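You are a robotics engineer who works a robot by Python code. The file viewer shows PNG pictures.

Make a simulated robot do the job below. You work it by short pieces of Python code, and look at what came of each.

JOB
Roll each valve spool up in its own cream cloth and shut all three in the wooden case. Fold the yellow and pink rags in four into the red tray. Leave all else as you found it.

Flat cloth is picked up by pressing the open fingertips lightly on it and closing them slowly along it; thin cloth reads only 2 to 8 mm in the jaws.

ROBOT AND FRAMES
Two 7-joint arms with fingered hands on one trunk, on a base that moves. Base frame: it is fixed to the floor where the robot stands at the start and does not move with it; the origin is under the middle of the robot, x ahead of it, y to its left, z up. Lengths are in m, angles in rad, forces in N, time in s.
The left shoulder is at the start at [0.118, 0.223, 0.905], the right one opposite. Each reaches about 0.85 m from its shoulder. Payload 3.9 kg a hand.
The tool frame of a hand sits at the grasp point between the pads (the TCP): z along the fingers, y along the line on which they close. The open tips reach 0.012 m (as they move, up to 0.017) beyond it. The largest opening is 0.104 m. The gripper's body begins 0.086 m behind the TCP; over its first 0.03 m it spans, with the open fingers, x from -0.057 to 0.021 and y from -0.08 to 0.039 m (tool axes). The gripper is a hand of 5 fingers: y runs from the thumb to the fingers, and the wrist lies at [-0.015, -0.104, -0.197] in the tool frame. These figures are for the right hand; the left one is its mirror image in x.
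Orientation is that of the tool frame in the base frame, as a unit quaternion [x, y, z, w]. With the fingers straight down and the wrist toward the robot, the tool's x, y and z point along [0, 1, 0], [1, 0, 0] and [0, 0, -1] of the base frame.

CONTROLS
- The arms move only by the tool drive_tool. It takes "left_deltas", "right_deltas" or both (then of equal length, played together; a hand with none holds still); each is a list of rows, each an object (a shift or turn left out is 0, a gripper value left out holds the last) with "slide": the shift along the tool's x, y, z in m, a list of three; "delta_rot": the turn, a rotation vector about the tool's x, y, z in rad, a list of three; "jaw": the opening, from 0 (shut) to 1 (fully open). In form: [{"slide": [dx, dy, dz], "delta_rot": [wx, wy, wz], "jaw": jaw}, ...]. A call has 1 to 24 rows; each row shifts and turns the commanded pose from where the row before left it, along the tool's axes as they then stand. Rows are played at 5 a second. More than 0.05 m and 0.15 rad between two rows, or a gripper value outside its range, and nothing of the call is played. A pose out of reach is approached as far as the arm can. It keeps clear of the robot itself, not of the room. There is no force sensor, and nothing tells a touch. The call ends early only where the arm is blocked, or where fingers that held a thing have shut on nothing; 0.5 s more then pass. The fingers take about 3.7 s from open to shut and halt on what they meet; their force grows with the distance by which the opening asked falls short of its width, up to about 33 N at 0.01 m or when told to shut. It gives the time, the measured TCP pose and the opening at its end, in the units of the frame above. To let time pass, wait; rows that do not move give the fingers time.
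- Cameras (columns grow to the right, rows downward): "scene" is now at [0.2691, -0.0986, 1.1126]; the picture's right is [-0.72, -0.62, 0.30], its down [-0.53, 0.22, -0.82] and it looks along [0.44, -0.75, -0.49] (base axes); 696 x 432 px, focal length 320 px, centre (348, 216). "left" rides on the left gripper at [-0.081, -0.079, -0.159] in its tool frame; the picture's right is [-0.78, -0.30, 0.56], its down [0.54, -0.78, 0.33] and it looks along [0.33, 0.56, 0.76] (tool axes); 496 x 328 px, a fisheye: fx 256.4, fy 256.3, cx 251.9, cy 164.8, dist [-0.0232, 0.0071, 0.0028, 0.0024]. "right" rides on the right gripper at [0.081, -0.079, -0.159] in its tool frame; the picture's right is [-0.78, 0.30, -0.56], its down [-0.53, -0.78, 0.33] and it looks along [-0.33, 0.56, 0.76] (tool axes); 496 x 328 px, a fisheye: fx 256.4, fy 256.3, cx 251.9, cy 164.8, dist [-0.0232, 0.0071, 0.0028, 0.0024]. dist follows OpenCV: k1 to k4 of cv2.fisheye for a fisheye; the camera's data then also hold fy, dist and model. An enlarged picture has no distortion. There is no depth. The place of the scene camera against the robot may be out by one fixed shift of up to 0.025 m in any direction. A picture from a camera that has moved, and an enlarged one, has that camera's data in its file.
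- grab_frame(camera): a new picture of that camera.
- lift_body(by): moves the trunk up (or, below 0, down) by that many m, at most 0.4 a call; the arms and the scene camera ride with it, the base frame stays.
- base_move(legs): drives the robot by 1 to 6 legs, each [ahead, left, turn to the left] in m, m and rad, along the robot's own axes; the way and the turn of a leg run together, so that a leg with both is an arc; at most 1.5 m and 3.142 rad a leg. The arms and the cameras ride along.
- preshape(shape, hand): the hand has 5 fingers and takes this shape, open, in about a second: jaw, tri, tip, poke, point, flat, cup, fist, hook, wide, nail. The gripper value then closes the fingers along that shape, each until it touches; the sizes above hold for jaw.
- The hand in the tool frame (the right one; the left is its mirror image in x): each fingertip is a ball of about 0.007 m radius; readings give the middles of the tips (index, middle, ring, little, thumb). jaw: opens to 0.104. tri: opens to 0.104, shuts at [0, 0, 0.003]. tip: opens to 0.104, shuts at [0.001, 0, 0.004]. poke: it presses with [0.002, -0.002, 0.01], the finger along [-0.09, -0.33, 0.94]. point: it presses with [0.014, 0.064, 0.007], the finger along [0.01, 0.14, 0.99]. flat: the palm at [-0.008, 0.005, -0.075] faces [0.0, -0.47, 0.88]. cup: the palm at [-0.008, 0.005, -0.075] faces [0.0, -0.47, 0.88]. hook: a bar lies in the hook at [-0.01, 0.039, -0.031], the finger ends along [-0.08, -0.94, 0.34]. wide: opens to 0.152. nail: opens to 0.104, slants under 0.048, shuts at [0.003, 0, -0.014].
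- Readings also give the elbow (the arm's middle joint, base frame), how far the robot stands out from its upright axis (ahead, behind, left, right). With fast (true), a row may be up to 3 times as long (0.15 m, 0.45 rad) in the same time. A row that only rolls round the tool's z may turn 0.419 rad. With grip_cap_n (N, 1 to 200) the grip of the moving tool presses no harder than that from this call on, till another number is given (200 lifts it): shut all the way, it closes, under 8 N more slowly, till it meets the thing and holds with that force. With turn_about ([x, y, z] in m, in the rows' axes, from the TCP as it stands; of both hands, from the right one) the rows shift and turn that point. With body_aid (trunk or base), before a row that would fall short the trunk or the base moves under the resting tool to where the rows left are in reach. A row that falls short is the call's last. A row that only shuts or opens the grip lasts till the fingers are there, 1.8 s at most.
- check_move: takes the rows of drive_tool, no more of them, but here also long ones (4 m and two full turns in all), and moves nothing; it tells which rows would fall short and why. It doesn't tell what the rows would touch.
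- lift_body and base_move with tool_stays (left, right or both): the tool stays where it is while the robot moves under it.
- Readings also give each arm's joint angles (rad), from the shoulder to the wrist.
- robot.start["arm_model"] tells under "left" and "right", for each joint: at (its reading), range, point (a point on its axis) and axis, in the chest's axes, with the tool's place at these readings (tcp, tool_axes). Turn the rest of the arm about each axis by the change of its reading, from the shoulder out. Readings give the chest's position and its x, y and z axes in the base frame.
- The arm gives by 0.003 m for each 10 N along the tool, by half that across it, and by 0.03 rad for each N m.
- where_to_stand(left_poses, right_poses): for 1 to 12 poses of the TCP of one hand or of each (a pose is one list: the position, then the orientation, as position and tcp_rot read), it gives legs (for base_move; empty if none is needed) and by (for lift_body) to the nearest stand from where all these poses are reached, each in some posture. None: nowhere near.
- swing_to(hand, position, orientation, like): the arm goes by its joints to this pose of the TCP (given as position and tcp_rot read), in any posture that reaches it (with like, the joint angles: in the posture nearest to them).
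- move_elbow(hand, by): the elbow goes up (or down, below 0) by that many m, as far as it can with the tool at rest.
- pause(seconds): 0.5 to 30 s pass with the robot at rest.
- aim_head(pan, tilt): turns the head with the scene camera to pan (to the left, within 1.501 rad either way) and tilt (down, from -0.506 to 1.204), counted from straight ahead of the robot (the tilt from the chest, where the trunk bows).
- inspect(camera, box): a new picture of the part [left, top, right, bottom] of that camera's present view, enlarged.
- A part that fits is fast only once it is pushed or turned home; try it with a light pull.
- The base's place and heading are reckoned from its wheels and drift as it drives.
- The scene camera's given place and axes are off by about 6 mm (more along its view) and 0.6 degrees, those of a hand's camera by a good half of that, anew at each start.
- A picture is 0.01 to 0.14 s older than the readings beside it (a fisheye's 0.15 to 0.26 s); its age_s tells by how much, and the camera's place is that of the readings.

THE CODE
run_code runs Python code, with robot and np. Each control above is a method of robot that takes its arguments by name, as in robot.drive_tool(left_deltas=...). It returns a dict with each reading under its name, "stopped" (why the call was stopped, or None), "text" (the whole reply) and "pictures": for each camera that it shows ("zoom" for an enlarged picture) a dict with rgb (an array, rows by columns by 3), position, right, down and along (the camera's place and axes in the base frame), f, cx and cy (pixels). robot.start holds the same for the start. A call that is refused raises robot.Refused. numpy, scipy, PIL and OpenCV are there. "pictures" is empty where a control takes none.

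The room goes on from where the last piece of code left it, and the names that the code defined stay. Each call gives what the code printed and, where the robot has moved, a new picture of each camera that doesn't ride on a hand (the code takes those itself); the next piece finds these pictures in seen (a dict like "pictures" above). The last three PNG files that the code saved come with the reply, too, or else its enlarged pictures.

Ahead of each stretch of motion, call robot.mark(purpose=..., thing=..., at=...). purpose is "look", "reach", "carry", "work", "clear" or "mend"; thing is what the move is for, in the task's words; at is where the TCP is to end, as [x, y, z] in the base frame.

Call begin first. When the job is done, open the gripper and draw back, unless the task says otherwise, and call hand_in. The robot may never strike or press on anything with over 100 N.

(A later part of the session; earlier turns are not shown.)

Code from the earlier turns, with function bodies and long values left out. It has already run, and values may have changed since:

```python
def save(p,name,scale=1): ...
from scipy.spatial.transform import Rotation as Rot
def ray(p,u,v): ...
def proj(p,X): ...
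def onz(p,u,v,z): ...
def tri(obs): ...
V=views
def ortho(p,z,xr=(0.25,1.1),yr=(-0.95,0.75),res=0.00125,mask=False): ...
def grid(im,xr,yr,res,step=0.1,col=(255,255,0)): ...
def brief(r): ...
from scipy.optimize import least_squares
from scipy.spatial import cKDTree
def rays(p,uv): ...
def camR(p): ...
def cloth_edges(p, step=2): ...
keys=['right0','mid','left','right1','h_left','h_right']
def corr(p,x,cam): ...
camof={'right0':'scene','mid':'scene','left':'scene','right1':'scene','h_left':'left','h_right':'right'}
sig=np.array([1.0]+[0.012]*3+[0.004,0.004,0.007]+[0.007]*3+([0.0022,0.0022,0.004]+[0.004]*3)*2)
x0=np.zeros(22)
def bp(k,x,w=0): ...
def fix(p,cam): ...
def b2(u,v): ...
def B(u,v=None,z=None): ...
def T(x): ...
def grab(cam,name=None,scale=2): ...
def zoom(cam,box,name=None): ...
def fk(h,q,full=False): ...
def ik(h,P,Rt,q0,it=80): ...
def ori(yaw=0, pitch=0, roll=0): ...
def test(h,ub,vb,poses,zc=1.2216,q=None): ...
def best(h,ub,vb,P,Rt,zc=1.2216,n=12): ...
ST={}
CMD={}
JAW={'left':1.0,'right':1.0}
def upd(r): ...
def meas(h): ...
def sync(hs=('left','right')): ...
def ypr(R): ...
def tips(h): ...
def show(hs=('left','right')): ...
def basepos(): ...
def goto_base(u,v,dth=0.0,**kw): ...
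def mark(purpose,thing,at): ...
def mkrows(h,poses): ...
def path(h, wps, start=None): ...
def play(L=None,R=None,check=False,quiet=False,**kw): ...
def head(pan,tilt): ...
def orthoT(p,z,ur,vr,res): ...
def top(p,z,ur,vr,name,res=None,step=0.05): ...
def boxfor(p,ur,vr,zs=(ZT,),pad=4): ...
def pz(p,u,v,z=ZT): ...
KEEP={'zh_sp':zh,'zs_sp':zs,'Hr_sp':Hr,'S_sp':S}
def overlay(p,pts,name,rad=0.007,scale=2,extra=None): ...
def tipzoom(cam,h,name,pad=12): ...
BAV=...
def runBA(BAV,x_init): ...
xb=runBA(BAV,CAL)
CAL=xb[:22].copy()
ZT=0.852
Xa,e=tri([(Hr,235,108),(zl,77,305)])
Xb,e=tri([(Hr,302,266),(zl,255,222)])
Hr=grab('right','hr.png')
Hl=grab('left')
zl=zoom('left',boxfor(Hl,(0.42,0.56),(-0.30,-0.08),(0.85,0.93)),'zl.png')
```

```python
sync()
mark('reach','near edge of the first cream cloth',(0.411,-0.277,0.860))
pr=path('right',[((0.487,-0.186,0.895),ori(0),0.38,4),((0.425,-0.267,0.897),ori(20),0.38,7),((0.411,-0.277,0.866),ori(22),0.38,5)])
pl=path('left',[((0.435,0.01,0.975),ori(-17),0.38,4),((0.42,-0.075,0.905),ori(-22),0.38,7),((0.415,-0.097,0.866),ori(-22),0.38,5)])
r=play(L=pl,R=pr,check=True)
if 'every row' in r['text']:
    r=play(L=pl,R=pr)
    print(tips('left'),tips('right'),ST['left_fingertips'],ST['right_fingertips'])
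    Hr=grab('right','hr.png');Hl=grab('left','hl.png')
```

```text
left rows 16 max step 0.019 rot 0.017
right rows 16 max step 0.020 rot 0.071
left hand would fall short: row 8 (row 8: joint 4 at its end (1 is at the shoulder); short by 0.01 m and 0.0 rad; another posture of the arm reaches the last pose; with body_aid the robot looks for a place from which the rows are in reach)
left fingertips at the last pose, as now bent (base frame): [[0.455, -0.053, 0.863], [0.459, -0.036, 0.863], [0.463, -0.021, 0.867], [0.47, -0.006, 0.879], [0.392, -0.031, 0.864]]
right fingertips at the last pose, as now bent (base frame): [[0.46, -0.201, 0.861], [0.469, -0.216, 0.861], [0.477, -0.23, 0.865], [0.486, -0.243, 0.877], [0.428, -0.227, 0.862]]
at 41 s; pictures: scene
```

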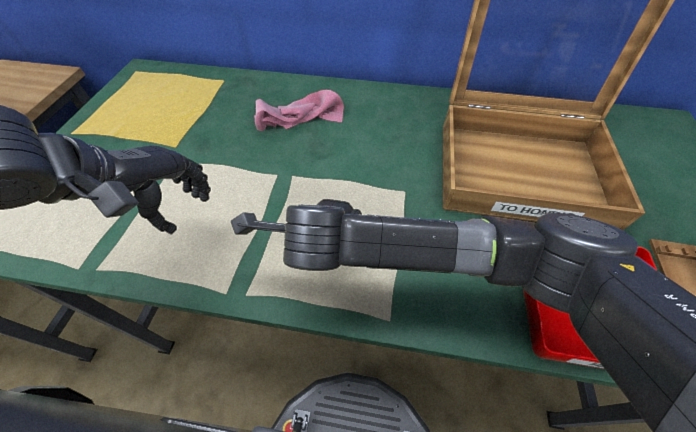

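```python
pl=path('left',[((0.448,0.01,0.965),ori(-17),0.38,4),((0.432,-0.075,0.897),ori(-22),0.38,7),((0.415,-0.097,0.866),ori(-22),0.38,5)])
r=play(L=pl,R=pr,check=True)
if 'every row' in r['text']:
    r=play(L=pl,R=pr)
    print(tips('left'),tips('right'),ST['left_fingertips'],ST['right_fingertips'])
    Hr=grab('right','hr.png');Hl=grab('left','hl.png')
```

```text
left rows 16 max step 0.019 rot 0.017
right rows 16 max step 0.020 rot 0.071
every row is in reach
left fingertips at the last pose, as now bent (base frame): [[0.455, -0.052, 0.863], [0.459, -0.036, 0.863], [0.463, -0.02, 0.867], [0.47, -0.006, 0.879], [0.392, -0.03, 0.864]]
right fingertips at the last pose, as now bent (base frame): [[0.46, -0.201, 0.861], [0.469, -0.216, 0.861], [0.477, -0.23, 0.865], [0.486, -0.243, 0.877], [0.428, -0.227, 0.862]]
left P [ 0.4155 -0.0978  0.8671] ypr [-21.9  -0.   -0.2] gap 0.0403 dev [ 0.5 -0.8  1.1] [-0.2  0.   0.1] q [1.374, 1.148, -2.1, 2.463, 0.241, -0.99, 1.388] elbow [0.28 0.23 1.18]
right P [ 0.4105 -0.277   0.8657] ypr [21.8 -0.1 -0.1] gap 0.0386 dev [-0.5 -0.  -0.3] [-0.1 -0.1 -0.2] q [1.004, 0.428, -1.693, 2.278, 0.29, -1.58, 1.459] elbow [ 0.39 -0.63  1.05]
t 44.6 stopped None
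[[ 0.4384 -0.1133  0.863 ]
 [ 0.4454 -0.0973  0.8638]
 [ 0.4515 -0.0828  0.8675]
 [ 0.4584 -0.0684  0.8792]
 [ 0.3892 -0.0875  0.8637]] [[ 0.4341 -0.2611  0.8626]
 [ 0.4394 -0.2777  0.8611]
 [ 0.4457 -0.2926  0.8662]
 [ 0.453  -0.3064  0.8774]
 [ 0.3844 -0.2881  0.8632]] [[-0.0059, 0.0271, 0.0041], [0.0116, 0.0276, 0.0033], [0.0273, 0.0278, -0.0005], [0.0432, 0.0289, -0.0122], [-0.0003, -0.0282, 0.0034]] [[0.006, 0.0278, 0.0031], [-0.0113, 0.0266, 0.0046], [-0.0275, 0.0269, -0.0004], [-0.0431, 0.0285, -0.0116], [-0.0005, -0.0284, 0.0025]]
at 45 s; pictures: scene, hr.png, hl.png
```

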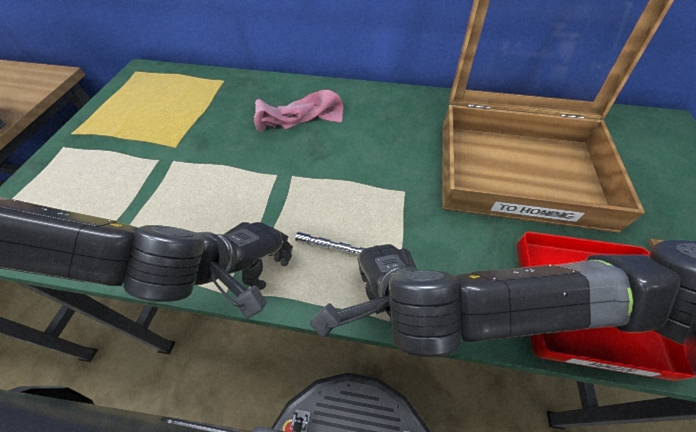

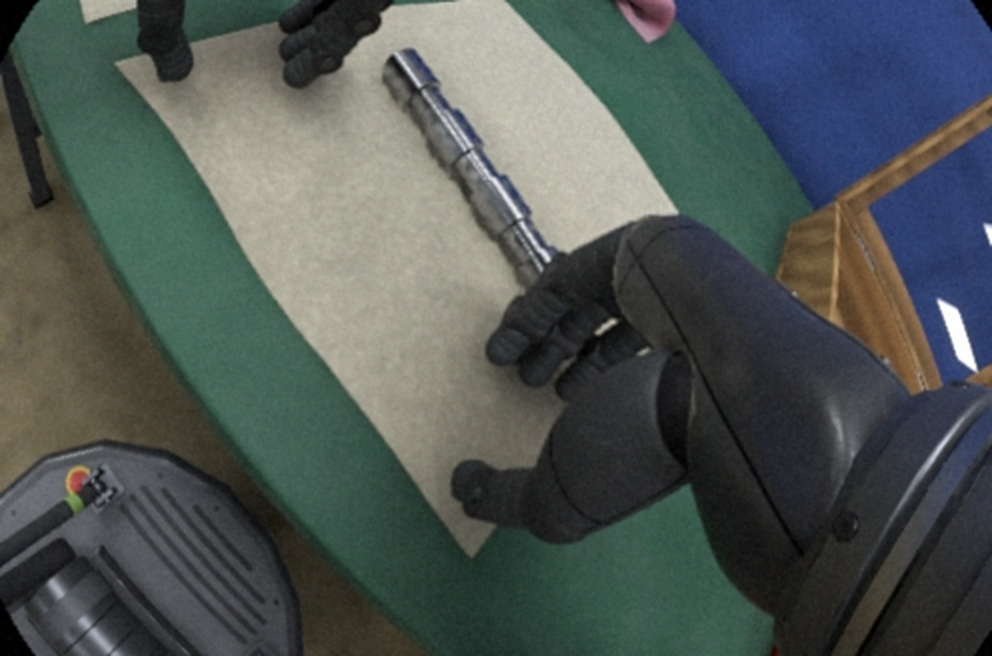

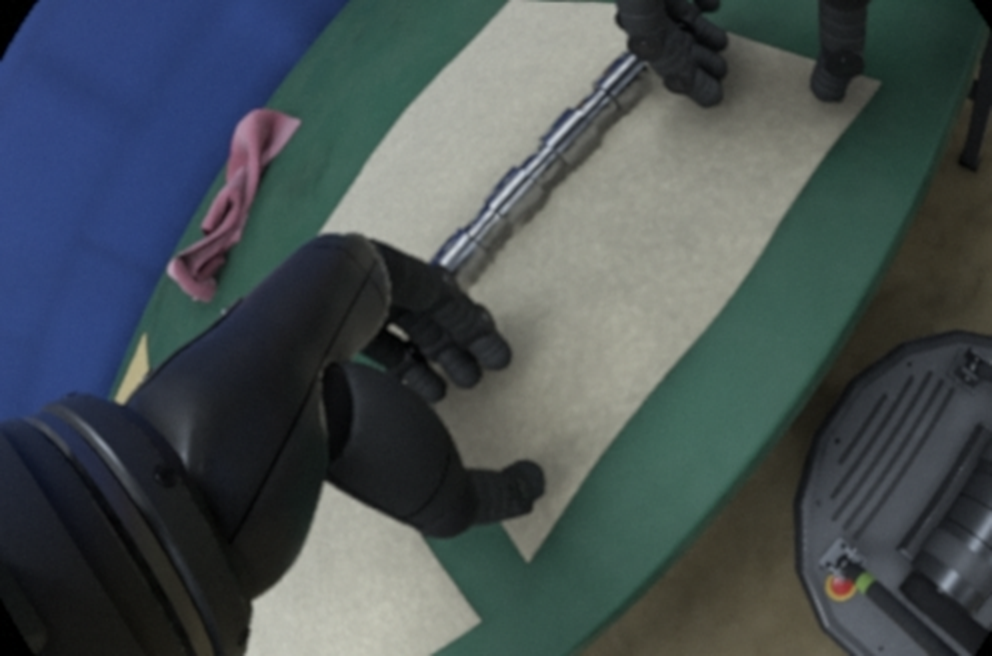

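```python
def mv(h,d,n,R=None,j=None): return path(h,[(CMD[h][0]+np.array(d,float),R,j,n)])
r=play(L=mv('left',(0,0,-0.007),3),R=mv('right',(0,0,-0.006),3))
print(ST['left_fingertips'],ST['right_fingertips'])
print(tips('left')[:,2],tips('right')[:,2])
Hr=grab('right');Hl=grab('left')
a=zoom('right',[40,0,200,70],'a.png');b=zoom('left',[300,0,460,70],'b.png')
```

```text
left P [ 0.4155 -0.0985  0.8618] ypr [-21.9  -0.2   0. ] gap 0.0406 dev [ 0.5 -1.5  2.8] [-0.  -0.2  0.1] q [1.353, 1.14, -2.1, 2.45, 0.216, -0.986, 1.4] elbow [0.28 0.23 1.18]
right P [ 0.411  -0.2768  0.862 ] ypr [21.8 -0.1  0.1] gap 0.0394 dev [-0.   0.2  2. ] [ 0.1 -0.1 -0.2] q [0.997, 0.429, -1.698, 2.267, 0.281, -1.569, 1.457] elbow [ 0.39 -0.63  1.05]
t 45.7 stopped None
[[-0.0053, 0.0262, 0.0039], [0.0116, 0.0276, 0.0033], [0.0273, 0.0278, -0.0005], [0.0432, 0.0289, -0.0122], [-0.0003, -0.0282, 0.0034]] [[0.006, 0.0278, 0.0031], [-0.0113, 0.0266, 0.0046], [-0.0275, 0.0269, -0.0004], [-0.0431, 0.0285, -0.0116], [0.0, -0.0274, 0.0033]]
[0.858  0.8586 0.8624 0.8741 0.8583] [0.859  0.8574 0.8624 0.8736 0.8587]
at 46 s; pictures: scene, a.png, b.png
```

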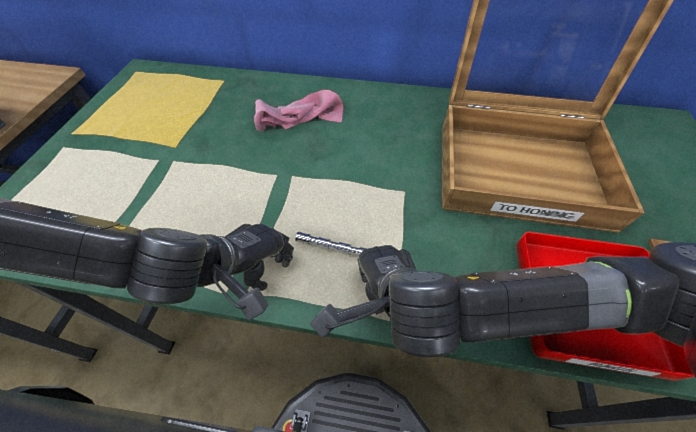

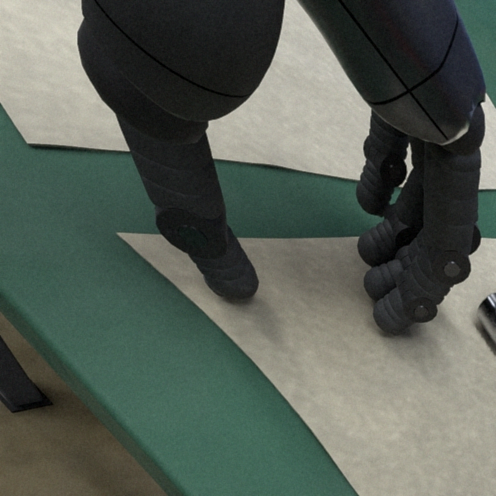

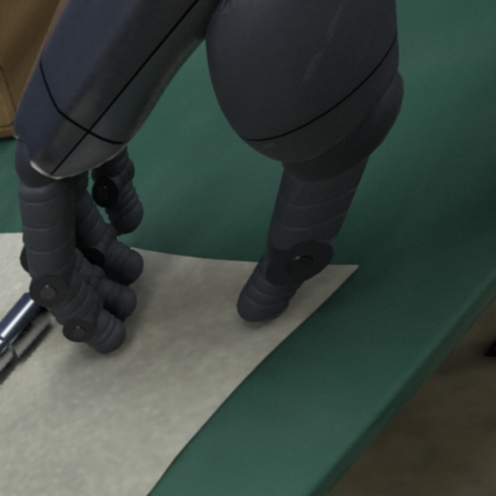

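```python
ZC=0.862
def pinch_rows(h,adv,n=10,j1=0.0,dz=0.0):
    P,R=CMD[h]; y=R[:,1].copy(); y[2]=0; y/=np.linalg.norm(y); j0=JAW[h]
    return [(P+(y*adv+np.array([0,0,dz]))*(i/n),R,j0+(j1-j0)*i/n) for i in range(1,n+1)]
mark('work','near edge of the first cream cloth',(0.53,-0.277,0.88))
L=pinch_rows('left',0.017);R_=pinch_rows('right',0.017)
r=play(L=L+L[-1:]*2,R=R_+R_[-1:]*2)
print(ST['left_fingertips'],ST['right_fingertips'])
Hr=grab('right','hr.png');Hl=grab('left','hl.png')
```

```text
left P [ 0.4307 -0.105   0.8623] ypr [-21.9  -0.   -0.2] gap 0.0 dev [-0.  -1.6  3.3] [-0.2  0.   0.1] q [1.368, 1.098, -2.075, 2.409, 0.269, -0.979, 1.391] elbow [0.29 0.22 1.18]
right P [ 0.4264 -0.2704  0.8622] ypr [21.9 -0.3  0. ] gap 0.0 dev [-0.3  0.2  2.2] [ 0.1 -0.2 -0.1] q [1.021, 0.415, -1.686, 2.218, 0.312, -1.531, 1.442] elbow [ 0.4  -0.62  1.06]
t 48.7 stopped None
[[-0.0061, 0.0044, 0.0057], [0.0113, 0.0002, 0.0045], [0.0278, -0.001, 0.0002], [0.0432, 0.0016, -0.0128], [0.001, -0.0035, 0.0039]] [[0.0071, 0.0037, 0.0052], [-0.0112, 0.0002, 0.003], [-0.0272, -0.0003, -0.0002], [-0.0435, 0.0021, -0.0112], [-0.0008, -0.001, 0.003]]
at 49 s; pictures: scene, hr.png, hl.png
```

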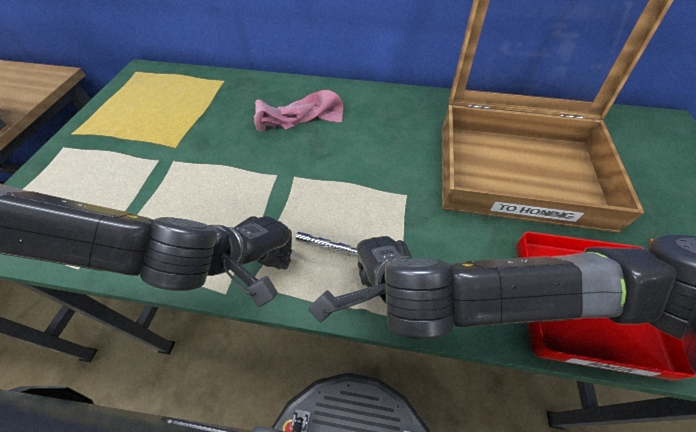

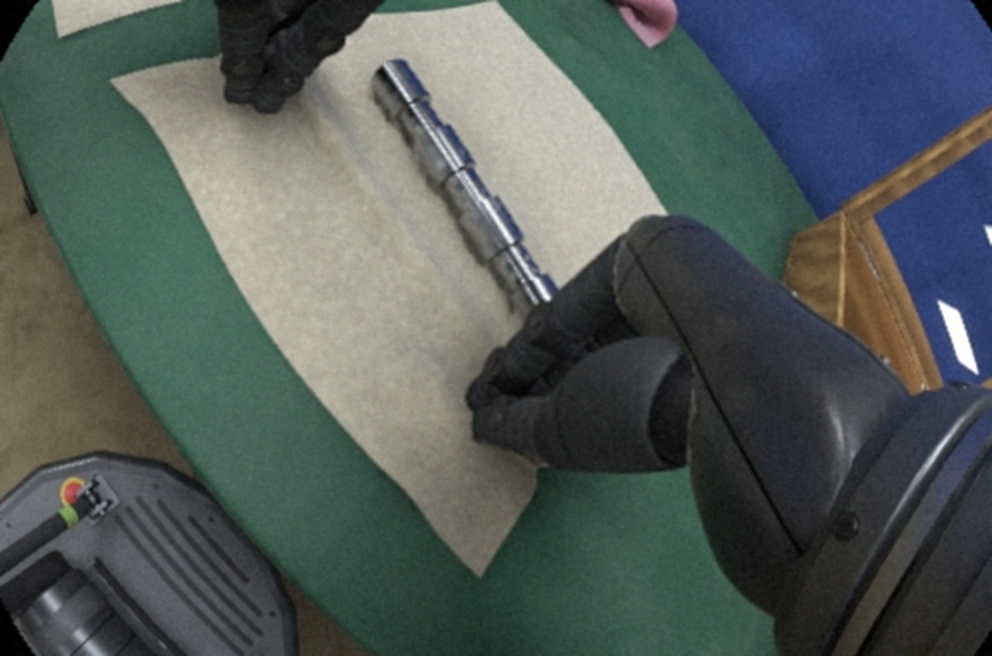

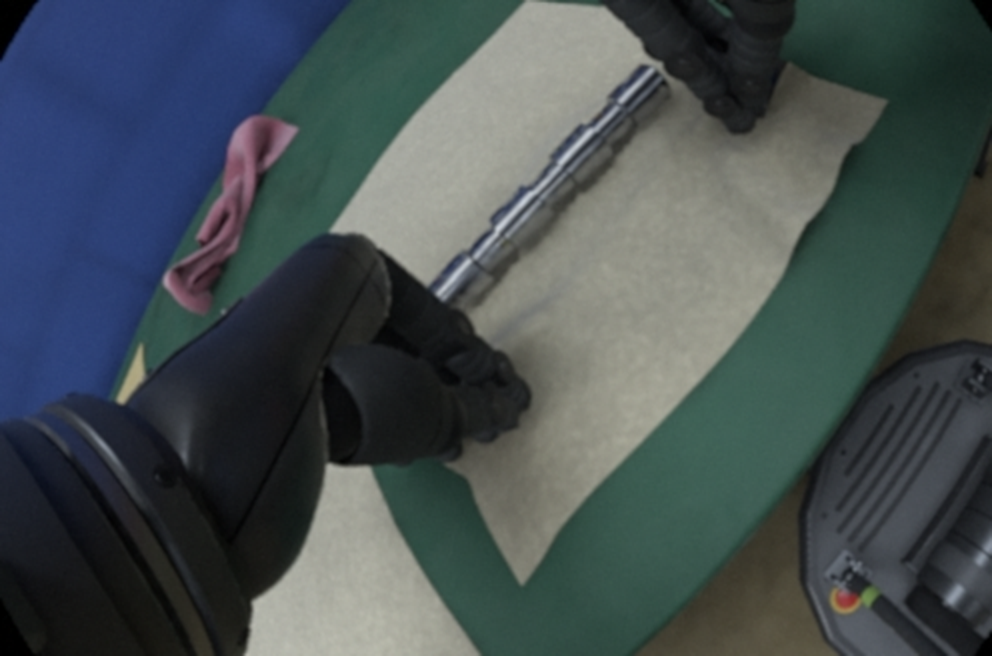

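```python
a=zoom('right',[50,0,200,80],'a.png');b=zoom('left',[320,0,460,110],'b.png')
top(Hr,ZT,(0.34,0.58),(-0.34,-0.02),'o.png',step=0.02)
```

```text
at 52 s; pictures: a.png, b.png, o.png
```

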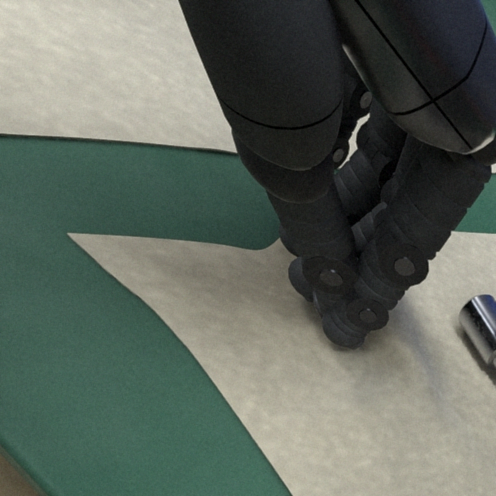

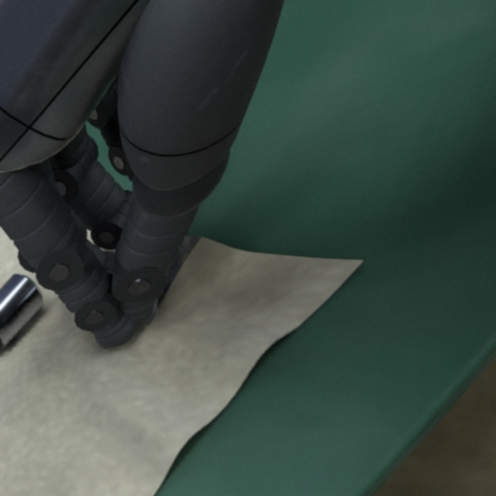

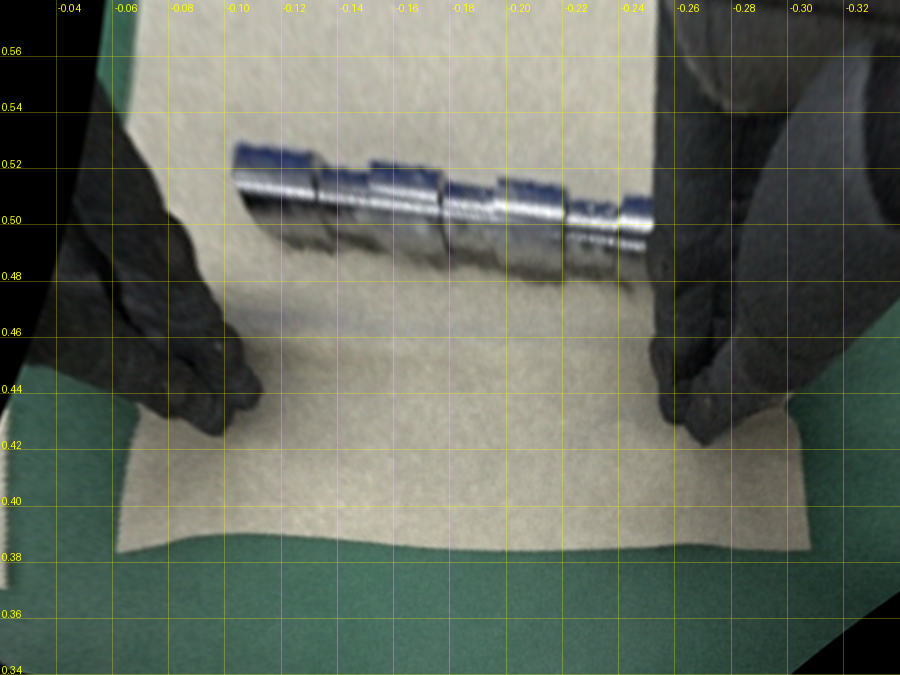

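```python
r=play(L=mv('left',(0.005,0,0.027),4),R=mv('right',(0.005,0,0.026),4))
print(ST['left_fingertips'],ST['right_fingertips'])
Hr=grab('right','hr.png');Hl=grab('left','hl.png')
```

```text
left P [ 0.436  -0.1043  0.8875] ypr [-21.9  -0.   -0.2] gap 0.0 dev [ 0.2 -0.9  1.5] [-0.2  0.   0.1] q [1.468, 1.115, -2.082, 2.449, 0.372, -0.991, 1.356] elbow [0.29 0.22 1.2 ]
right P [ 0.432  -0.2706  0.8855] ypr [21.8 -0.1 -0.1] gap 0.0 dev [ 0.2  0.  -0.5] [-0.1 -0.1 -0.2] q [1.056, 0.414, -1.635, 2.25, 0.379, -1.571, 1.424] elbow [ 0.4  -0.62  1.07]
t 54.8 stopped None
[[-0.0086, 0.0045, 0.0055], [0.0106, -0.0007, 0.0027], [0.0282, 0.0032, 0.0], [0.0441, 0.006, -0.0115], [-0.0004, 0.0031, -0.0007]] [[0.0064, 0.0063, 0.0053], [-0.0111, 0.0006, 0.0025], [-0.0268, 0.0038, 0.0], [-0.0422, 0.0062, -0.0118], [-0.0001, -0.001, 0.002]]
at 55 s; pictures: scene, hr.png, hl.png
```

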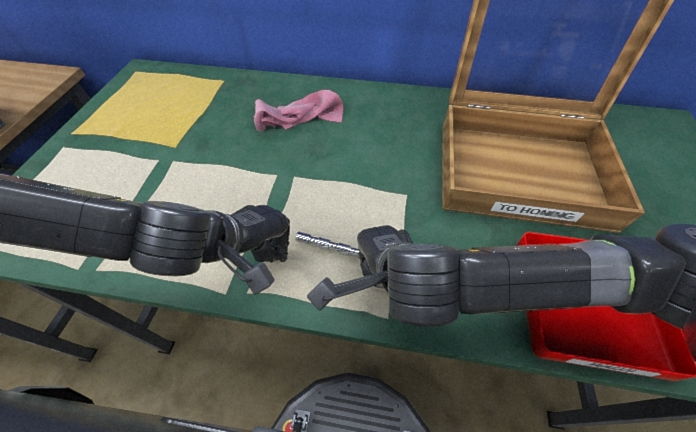

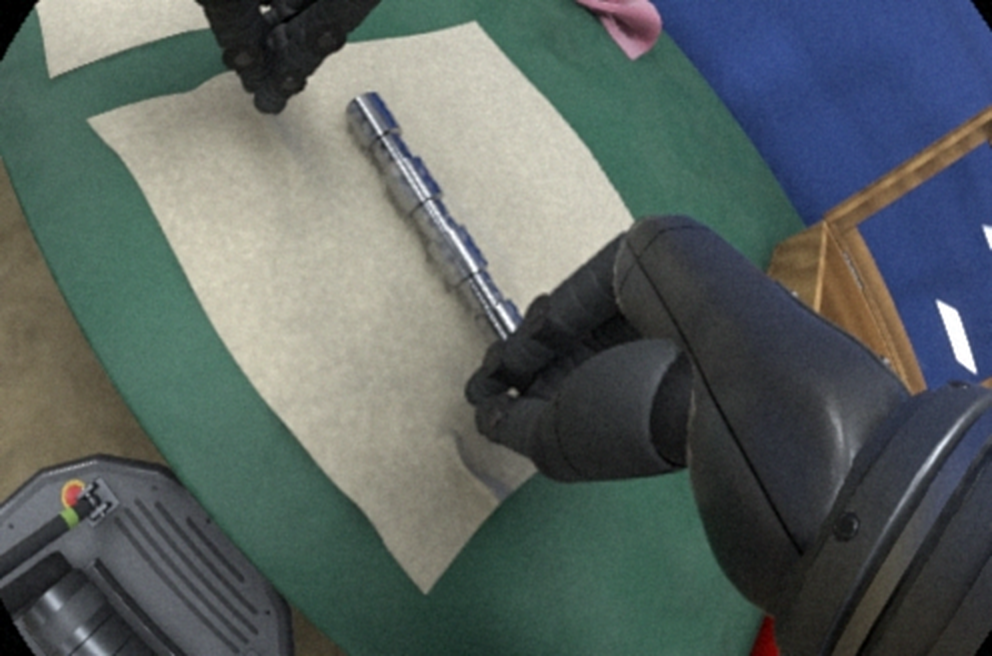

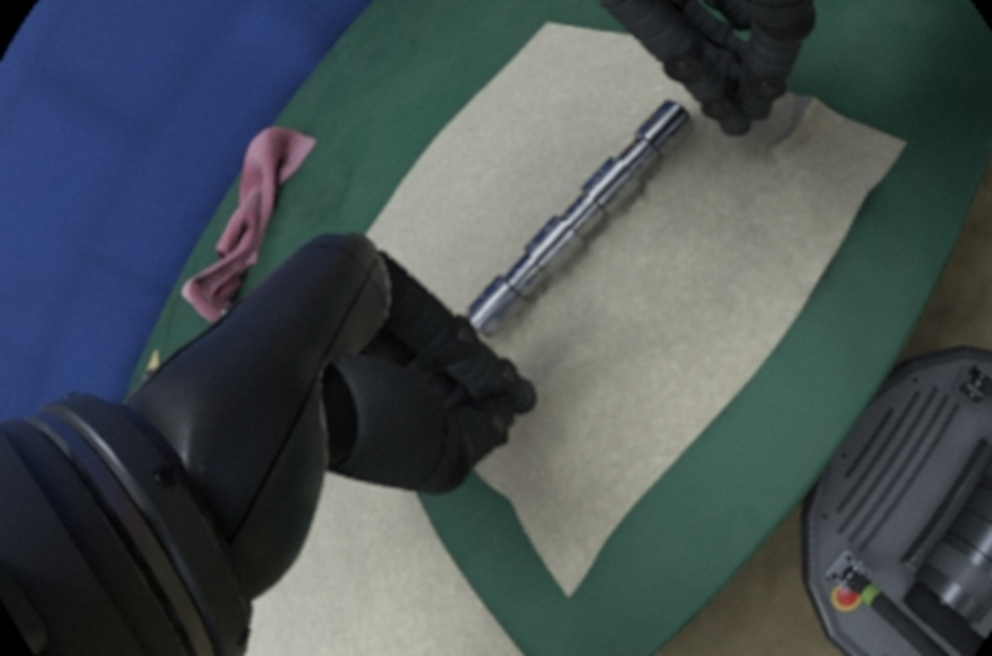

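```python
mark('mend','near edge of the first cream cloth',(0.424,-0.277,0.859))
def oriL(yaw,pitch,roll=0): return ori(yaw,pitch,roll)
sync(); JAW['left']=JAW['right']=0.0
pr=path('right',[((0.426,-0.275,0.882),ori(22,-2),0.44,8),((0.424,-0.276,0.8585),ori(22,-2),0.44,5)])
pl=path('left',[((0.430,-0.100,0.882),ori(-22,-2),0.44,8),((0.428,-0.099,0.8585),ori(-22,-2),0.44,5)])
r=play(L=pl,R=pr,grip_cap_n=20)
print(tips('left'),tips('right'))
def close_rows(h,j1,pitch1,n,adv=0.0,dz=0.0):
    P,R=CMD[h]; y=R[:,1].copy(); y[2]=0; y/=np.linalg.norm(y); j0=JAW[h]; a=ypr(R)
    return [(P+(y*adv+np.array([0,0,dz]))*(i/n),ori(a[0],a[1]+(pitch1-a[1])*i/n,a[2]),j0+(j1-j0)*i/n) for i in range(1,n+1)]
r=play(L=close_rows('left',0.2,-3,7),R=close_rows('right',0.2,-3,7))
print(tips('left'),tips('right'))
Hr=grab('right');Hl=grab('left')
a=zoom('right',[50,0,200,80],'a.png');b=zoom('left',[320,0,460,110],'b.png')
top(Hr,ZT,(0.34,0.58),(-0.34,-0.02),'o.png',step=0.02)
```

```text
left P [ 0.4276 -0.0994  0.8624] ypr [-22.   -1.9   0.4] gap 0.0452 dev [-0.4 -0.4  3.9] [ 0.4 -0.1  0. ] q [1.356, 1.131, -2.094, 2.426, 0.194, -0.97, 1.408] elbow [0.28 0.23 1.18]
right P [ 0.4227 -0.2756  0.8624] ypr [21.8 -1.7  0.5] gap 0.0464 dev [-1.3  0.4  3.9] [ 0.3  0.4 -0.2] q [1.011, 0.442, -1.7, 2.25, 0.264, -1.525, 1.457] elbow [ 0.39 -0.63  1.06]
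t 58.5 stopped None
[[ 0.4519 -0.1165  0.8594]
 [ 0.4595 -0.1008  0.8593]
 [ 0.4664 -0.0864  0.8639]
 [ 0.4733 -0.0715  0.8755]
 [ 0.3996 -0.0873  0.8586]] [[ 0.4481 -0.2585  0.8593]
 [ 0.4549 -0.2749  0.8593]
 [ 0.4607 -0.2914  0.8626]
 [ 0.4684 -0.304   0.8755]
 [ 0.3947 -0.2873  0.8593]]
left P [ 0.4291 -0.1002  0.8619] ypr [-22.1  -2.9   0. ] gap 0.0217 dev [ 1.1 -1.2  3.4] [ 0.1  0.  -0.1] q [1.342, 1.14, -2.091, 2.424, 0.161, -0.955, 1.421] elbow [0.28 0.23 1.18]
right P [ 0.4227 -0.2765  0.8604] ypr [22.2 -2.9  0.3] gap 0.0215 dev [-1.3 -0.5  1.9] [0.2 0.3 0.2] q [1.004, 0.445, -1.716, 2.255, 0.225, -1.524, 1.463] elbow [ 0.39 -0.63  1.05]
t 60.5 stopped None
[[ 0.4435 -0.1126  0.8592]
 [ 0.4504 -0.0977  0.8587]
 [ 0.4553 -0.0818  0.8627]
 [ 0.4622 -0.0676  0.8753]
 [ 0.4149 -0.0943  0.8594]] [[ 0.4339 -0.2655  0.8575]
 [ 0.4434 -0.28    0.8587]
 [ 0.4463 -0.297   0.8613]
 [ 0.4527 -0.3098  0.8732]
 [ 0.4136 -0.2792  0.8599]]
at 61 s; pictures: scene, a.png, b.png, o.png
```

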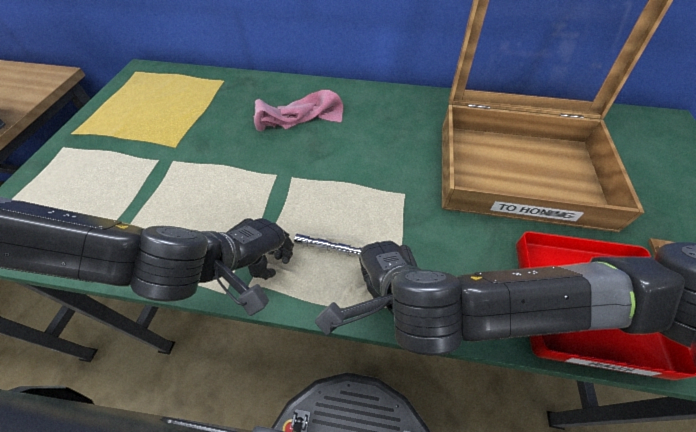

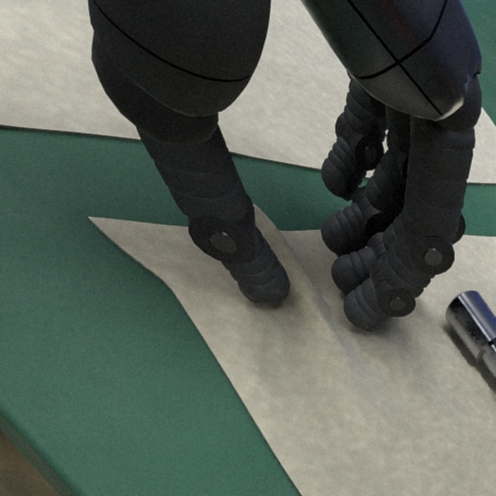

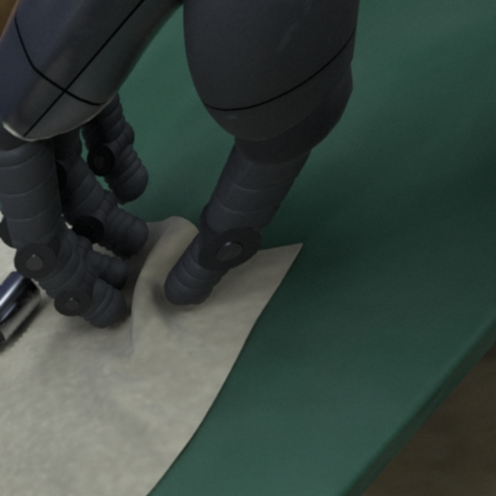

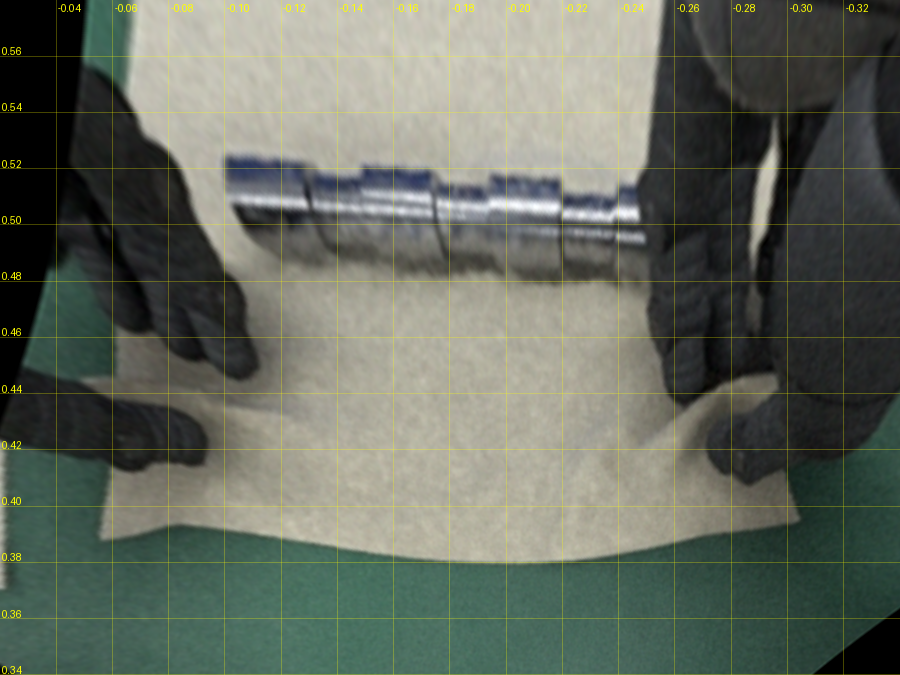

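```python
L=close_rows('left',0.0,-5,6,dz=-0.0005);R_=close_rows('right',0.0,-5,6,dz=-0.001)
r=play(L=L+L[-1:]*2,R=R_+R_[-1:]*2)
print(ST['left_fingertips'],ST['right_fingertips'])
mark('work','near edge of the first cream cloth',(0.53,-0.277,0.88))
r=play(L=mv('left',(0.008,0,0.032),4),R=mv('right',(0.008,0,0.032),4))
print(ST['left_fingertips'],ST['right_fingertips'])
Hr=grab('right','hr.png');Hl=grab('left','hl.png')
```

```text
left P [ 0.4276 -0.1     0.8606] ypr [-22.2  -5.    0.2] gap 0.0041 dev [-0.4 -1.   2.6] [ 0.2 -0.  -0.2] q [1.304, 1.155, -2.087, 2.429, 0.077, -0.951, 1.449] elbow [0.27 0.23 1.17]
right P [ 0.4235 -0.2761  0.8606] ypr [22.2 -5.3  0.3] gap 0.0061 dev [-0.5 -0.1  3.1] [ 0.3 -0.2  0.2] q [0.99, 0.452, -1.731, 2.264, 0.162, -1.52, 1.473] elbow [ 0.39 -0.63  1.05]
t 62.7 stopped None
[[-0.0074, 0.0061, 0.003], [0.011, 0.0065, 0.0022], [0.027, 0.0029, -0.0001], [0.0431, 0.0055, -0.0119], [0.0005, 0.0022, -0.002]] [[0.0062, 0.0093, 0.0038], [-0.0104, 0.0087, 0.0019], [-0.0281, 0.0056, -0.0001], [-0.043, 0.0086, -0.0114], [0.0004, -0.0013, -0.0006]]
left P [ 0.4362 -0.0989  0.8897] ypr [-22.2  -4.7   0.1] gap 0.0035 dev [ 0.2  0.1 -0.3] [ 0.2  0.2 -0.2] q [1.395, 1.183, -2.056, 2.473, 0.222, -0.96, 1.375] elbow [0.27 0.23 1.19]
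right P [ 0.4317 -0.2757  0.8891] ypr [22.3 -4.8  0.2] gap 0.0058 dev [-0.3  0.3 -0.4] [0.1 0.3 0.3] q [1.051, 0.449, -1.679, 2.3, 0.262, -1.559, 1.454] elbow [ 0.4  -0.63  1.07]
t 63.9 stopped None
[[-0.0049, 0.0082, 0.0038], [0.0116, 0.0045, 0.0017], [0.027, 0.0029, -0.0001], [0.0431, 0.0055, -0.0119], [0.0005, 0.0022, -0.002]] [[0.0073, 0.0105, 0.0037], [-0.0104, 0.0087, 0.0019], [-0.0281, 0.0056, -0.0001], [-0.043, 0.0086, -0.0114], [0.0004, -0.0013, -0.0006]]
at 64 s; pictures: scene, hr.png, hl.png
```

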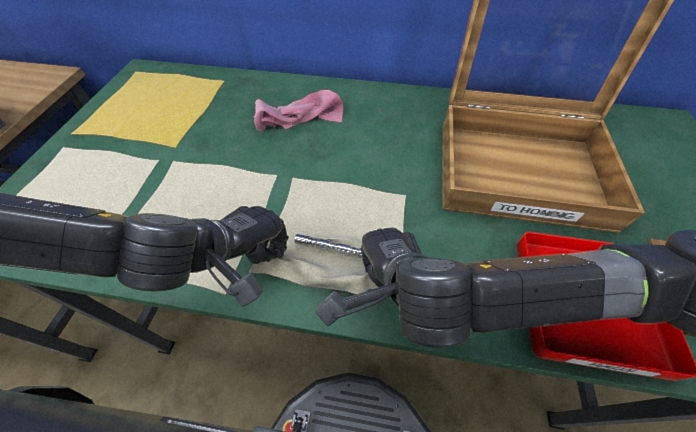

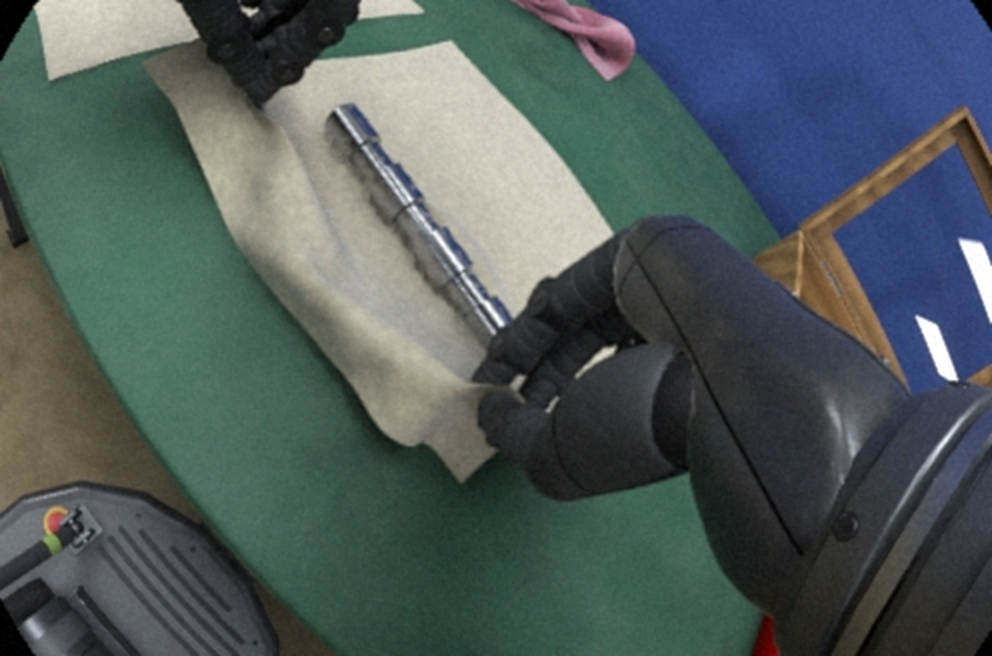

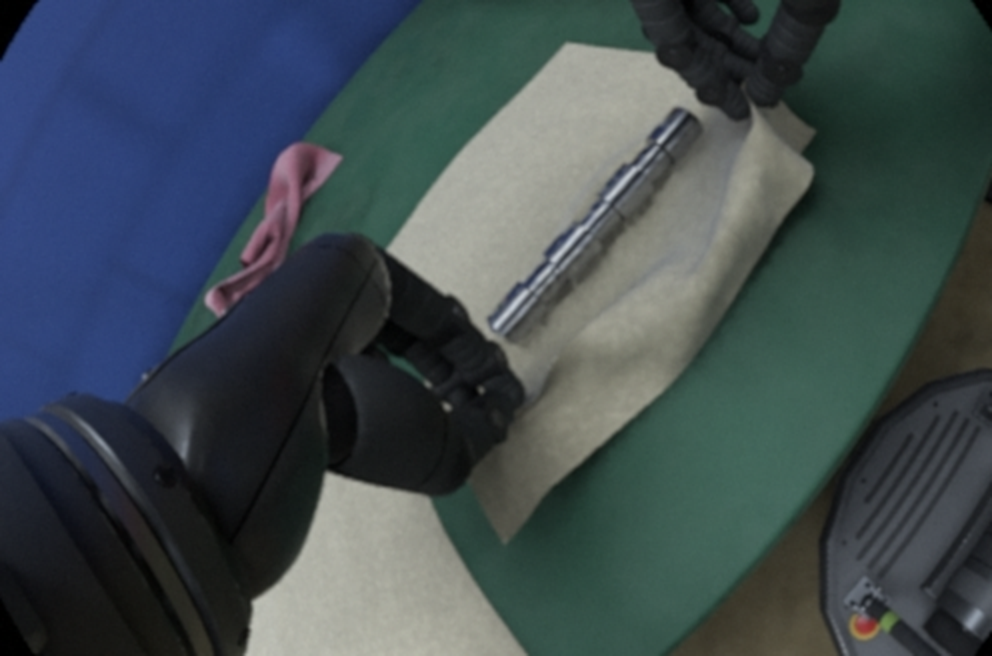

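```python
def oriv(yaw,pitch,roll=0): return Rot.from_euler('y',pitch,degrees=True).as_matrix()@ori(yaw,0,roll)
pl=path('left',[((0.465,-0.092,0.905),oriv(-22,2),0,5),((0.50,-0.092,0.906),oriv(-22,10),0,5),((0.528,-0.092,0.892),oriv(-22,18),0,5)])
pr=path('right',[((0.462,-0.282,0.903),oriv(22,2),0,5),((0.498,-0.282,0.904),oriv(22,10),0,5),((0.526,-0.282,0.891),oriv(22,18),0,5)])
r=play(L=pl,R=pr)
Hr=grab('right','hr.png');Hl=grab('left','hl.png')
S=grab('scene');zs=zoom('scene',boxfor(S,(0.42,0.66),(-0.33,-0.04),(0.85,0.9)),'z.png')
```

```text
left P [ 0.5282 -0.0926  0.8916] ypr [-23.2  16.8  -6.8] gap 0.0032 dev [ 0.2 -0.6 -0.4] [ 0.2  0.1 -0.3] q [1.684, 0.908, -2.08, 1.95, 1.285, -0.813, 0.791] elbow [0.35 0.19 1.24]
right P [ 0.5262 -0.2817  0.8902] ypr [23.1 16.8  7.3] gap 0.0055 dev [ 0.2  0.3 -0.8] [0.2 0.2 0. ] q [1.183, 0.44, -1.459, 1.817, 0.97, -1.307, 1.042] elbow [ 0.42 -0.63  1.11]
t 68.0 stopped None
at 68 s; pictures: scene, hr.png, hl.png, z.png
```

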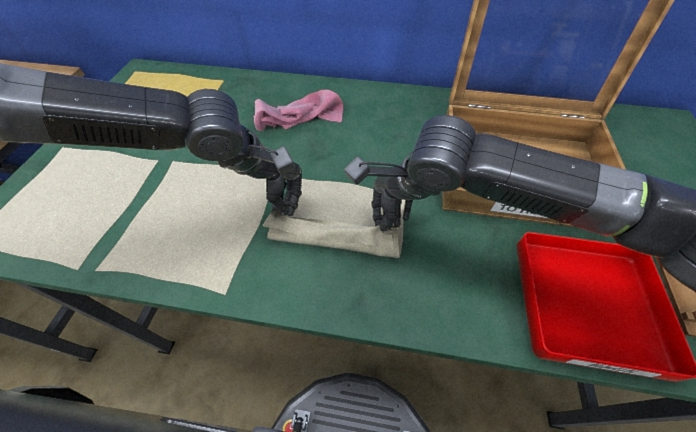

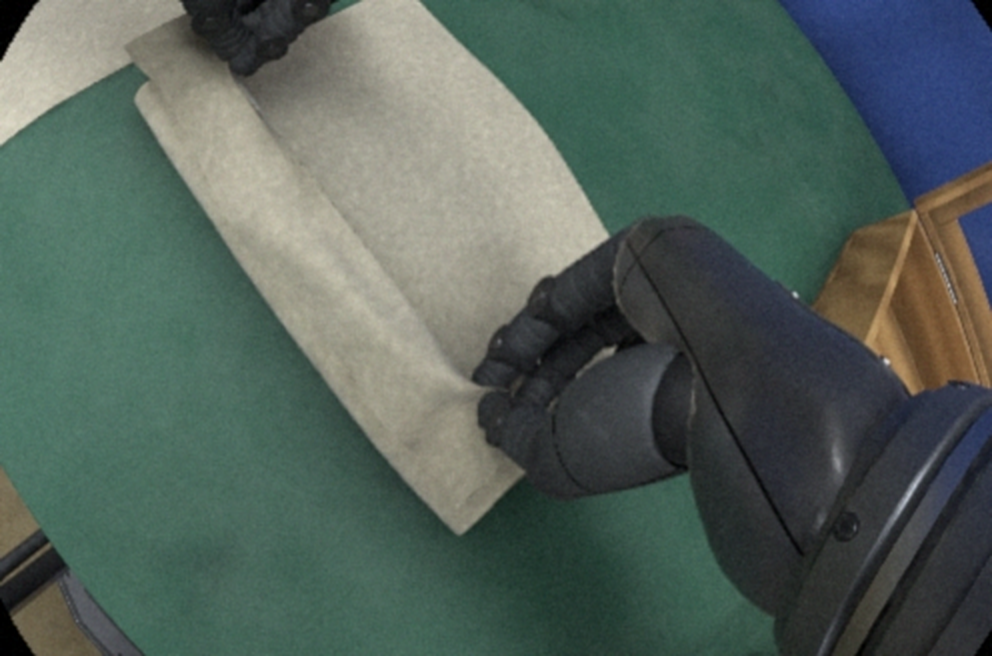

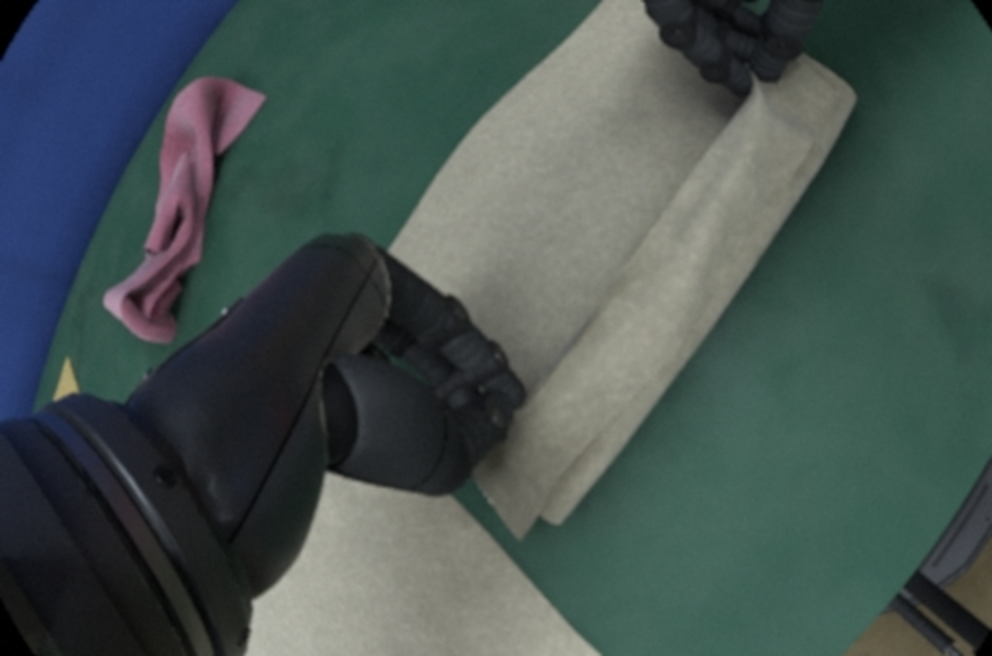

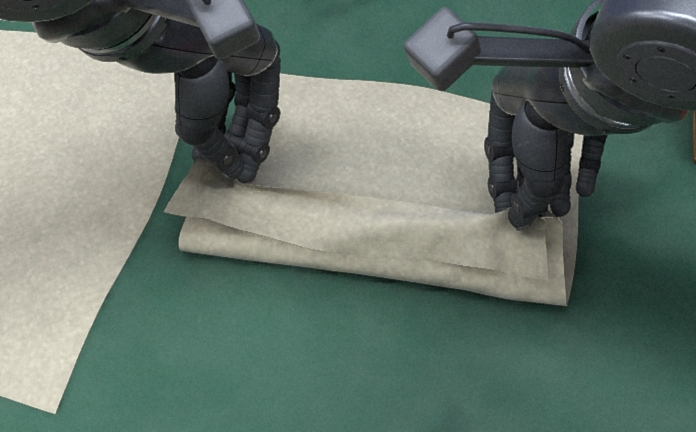

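```python
top(zs,0.862,(0.44,0.68),(-0.34,-0.02),'o.png',step=0.02)
top(Hr,0.872,(0.44,0.68),(-0.34,-0.02),'o2.png',step=0.02)
top(Hl,0.872,(0.44,0.68),(-0.34,-0.02),'o3.png',step=0.02)
print(T(Hr['position']),T(Hl['position']),T(zs['position']))
```

```text
[ 0.4806 -0.2369  1.069 ] [ 0.4778 -0.1391  1.0772] [ 0.2052 -0.2721  1.3844]
at 68 s; pictures: o.png, o2.png, o3.png
```

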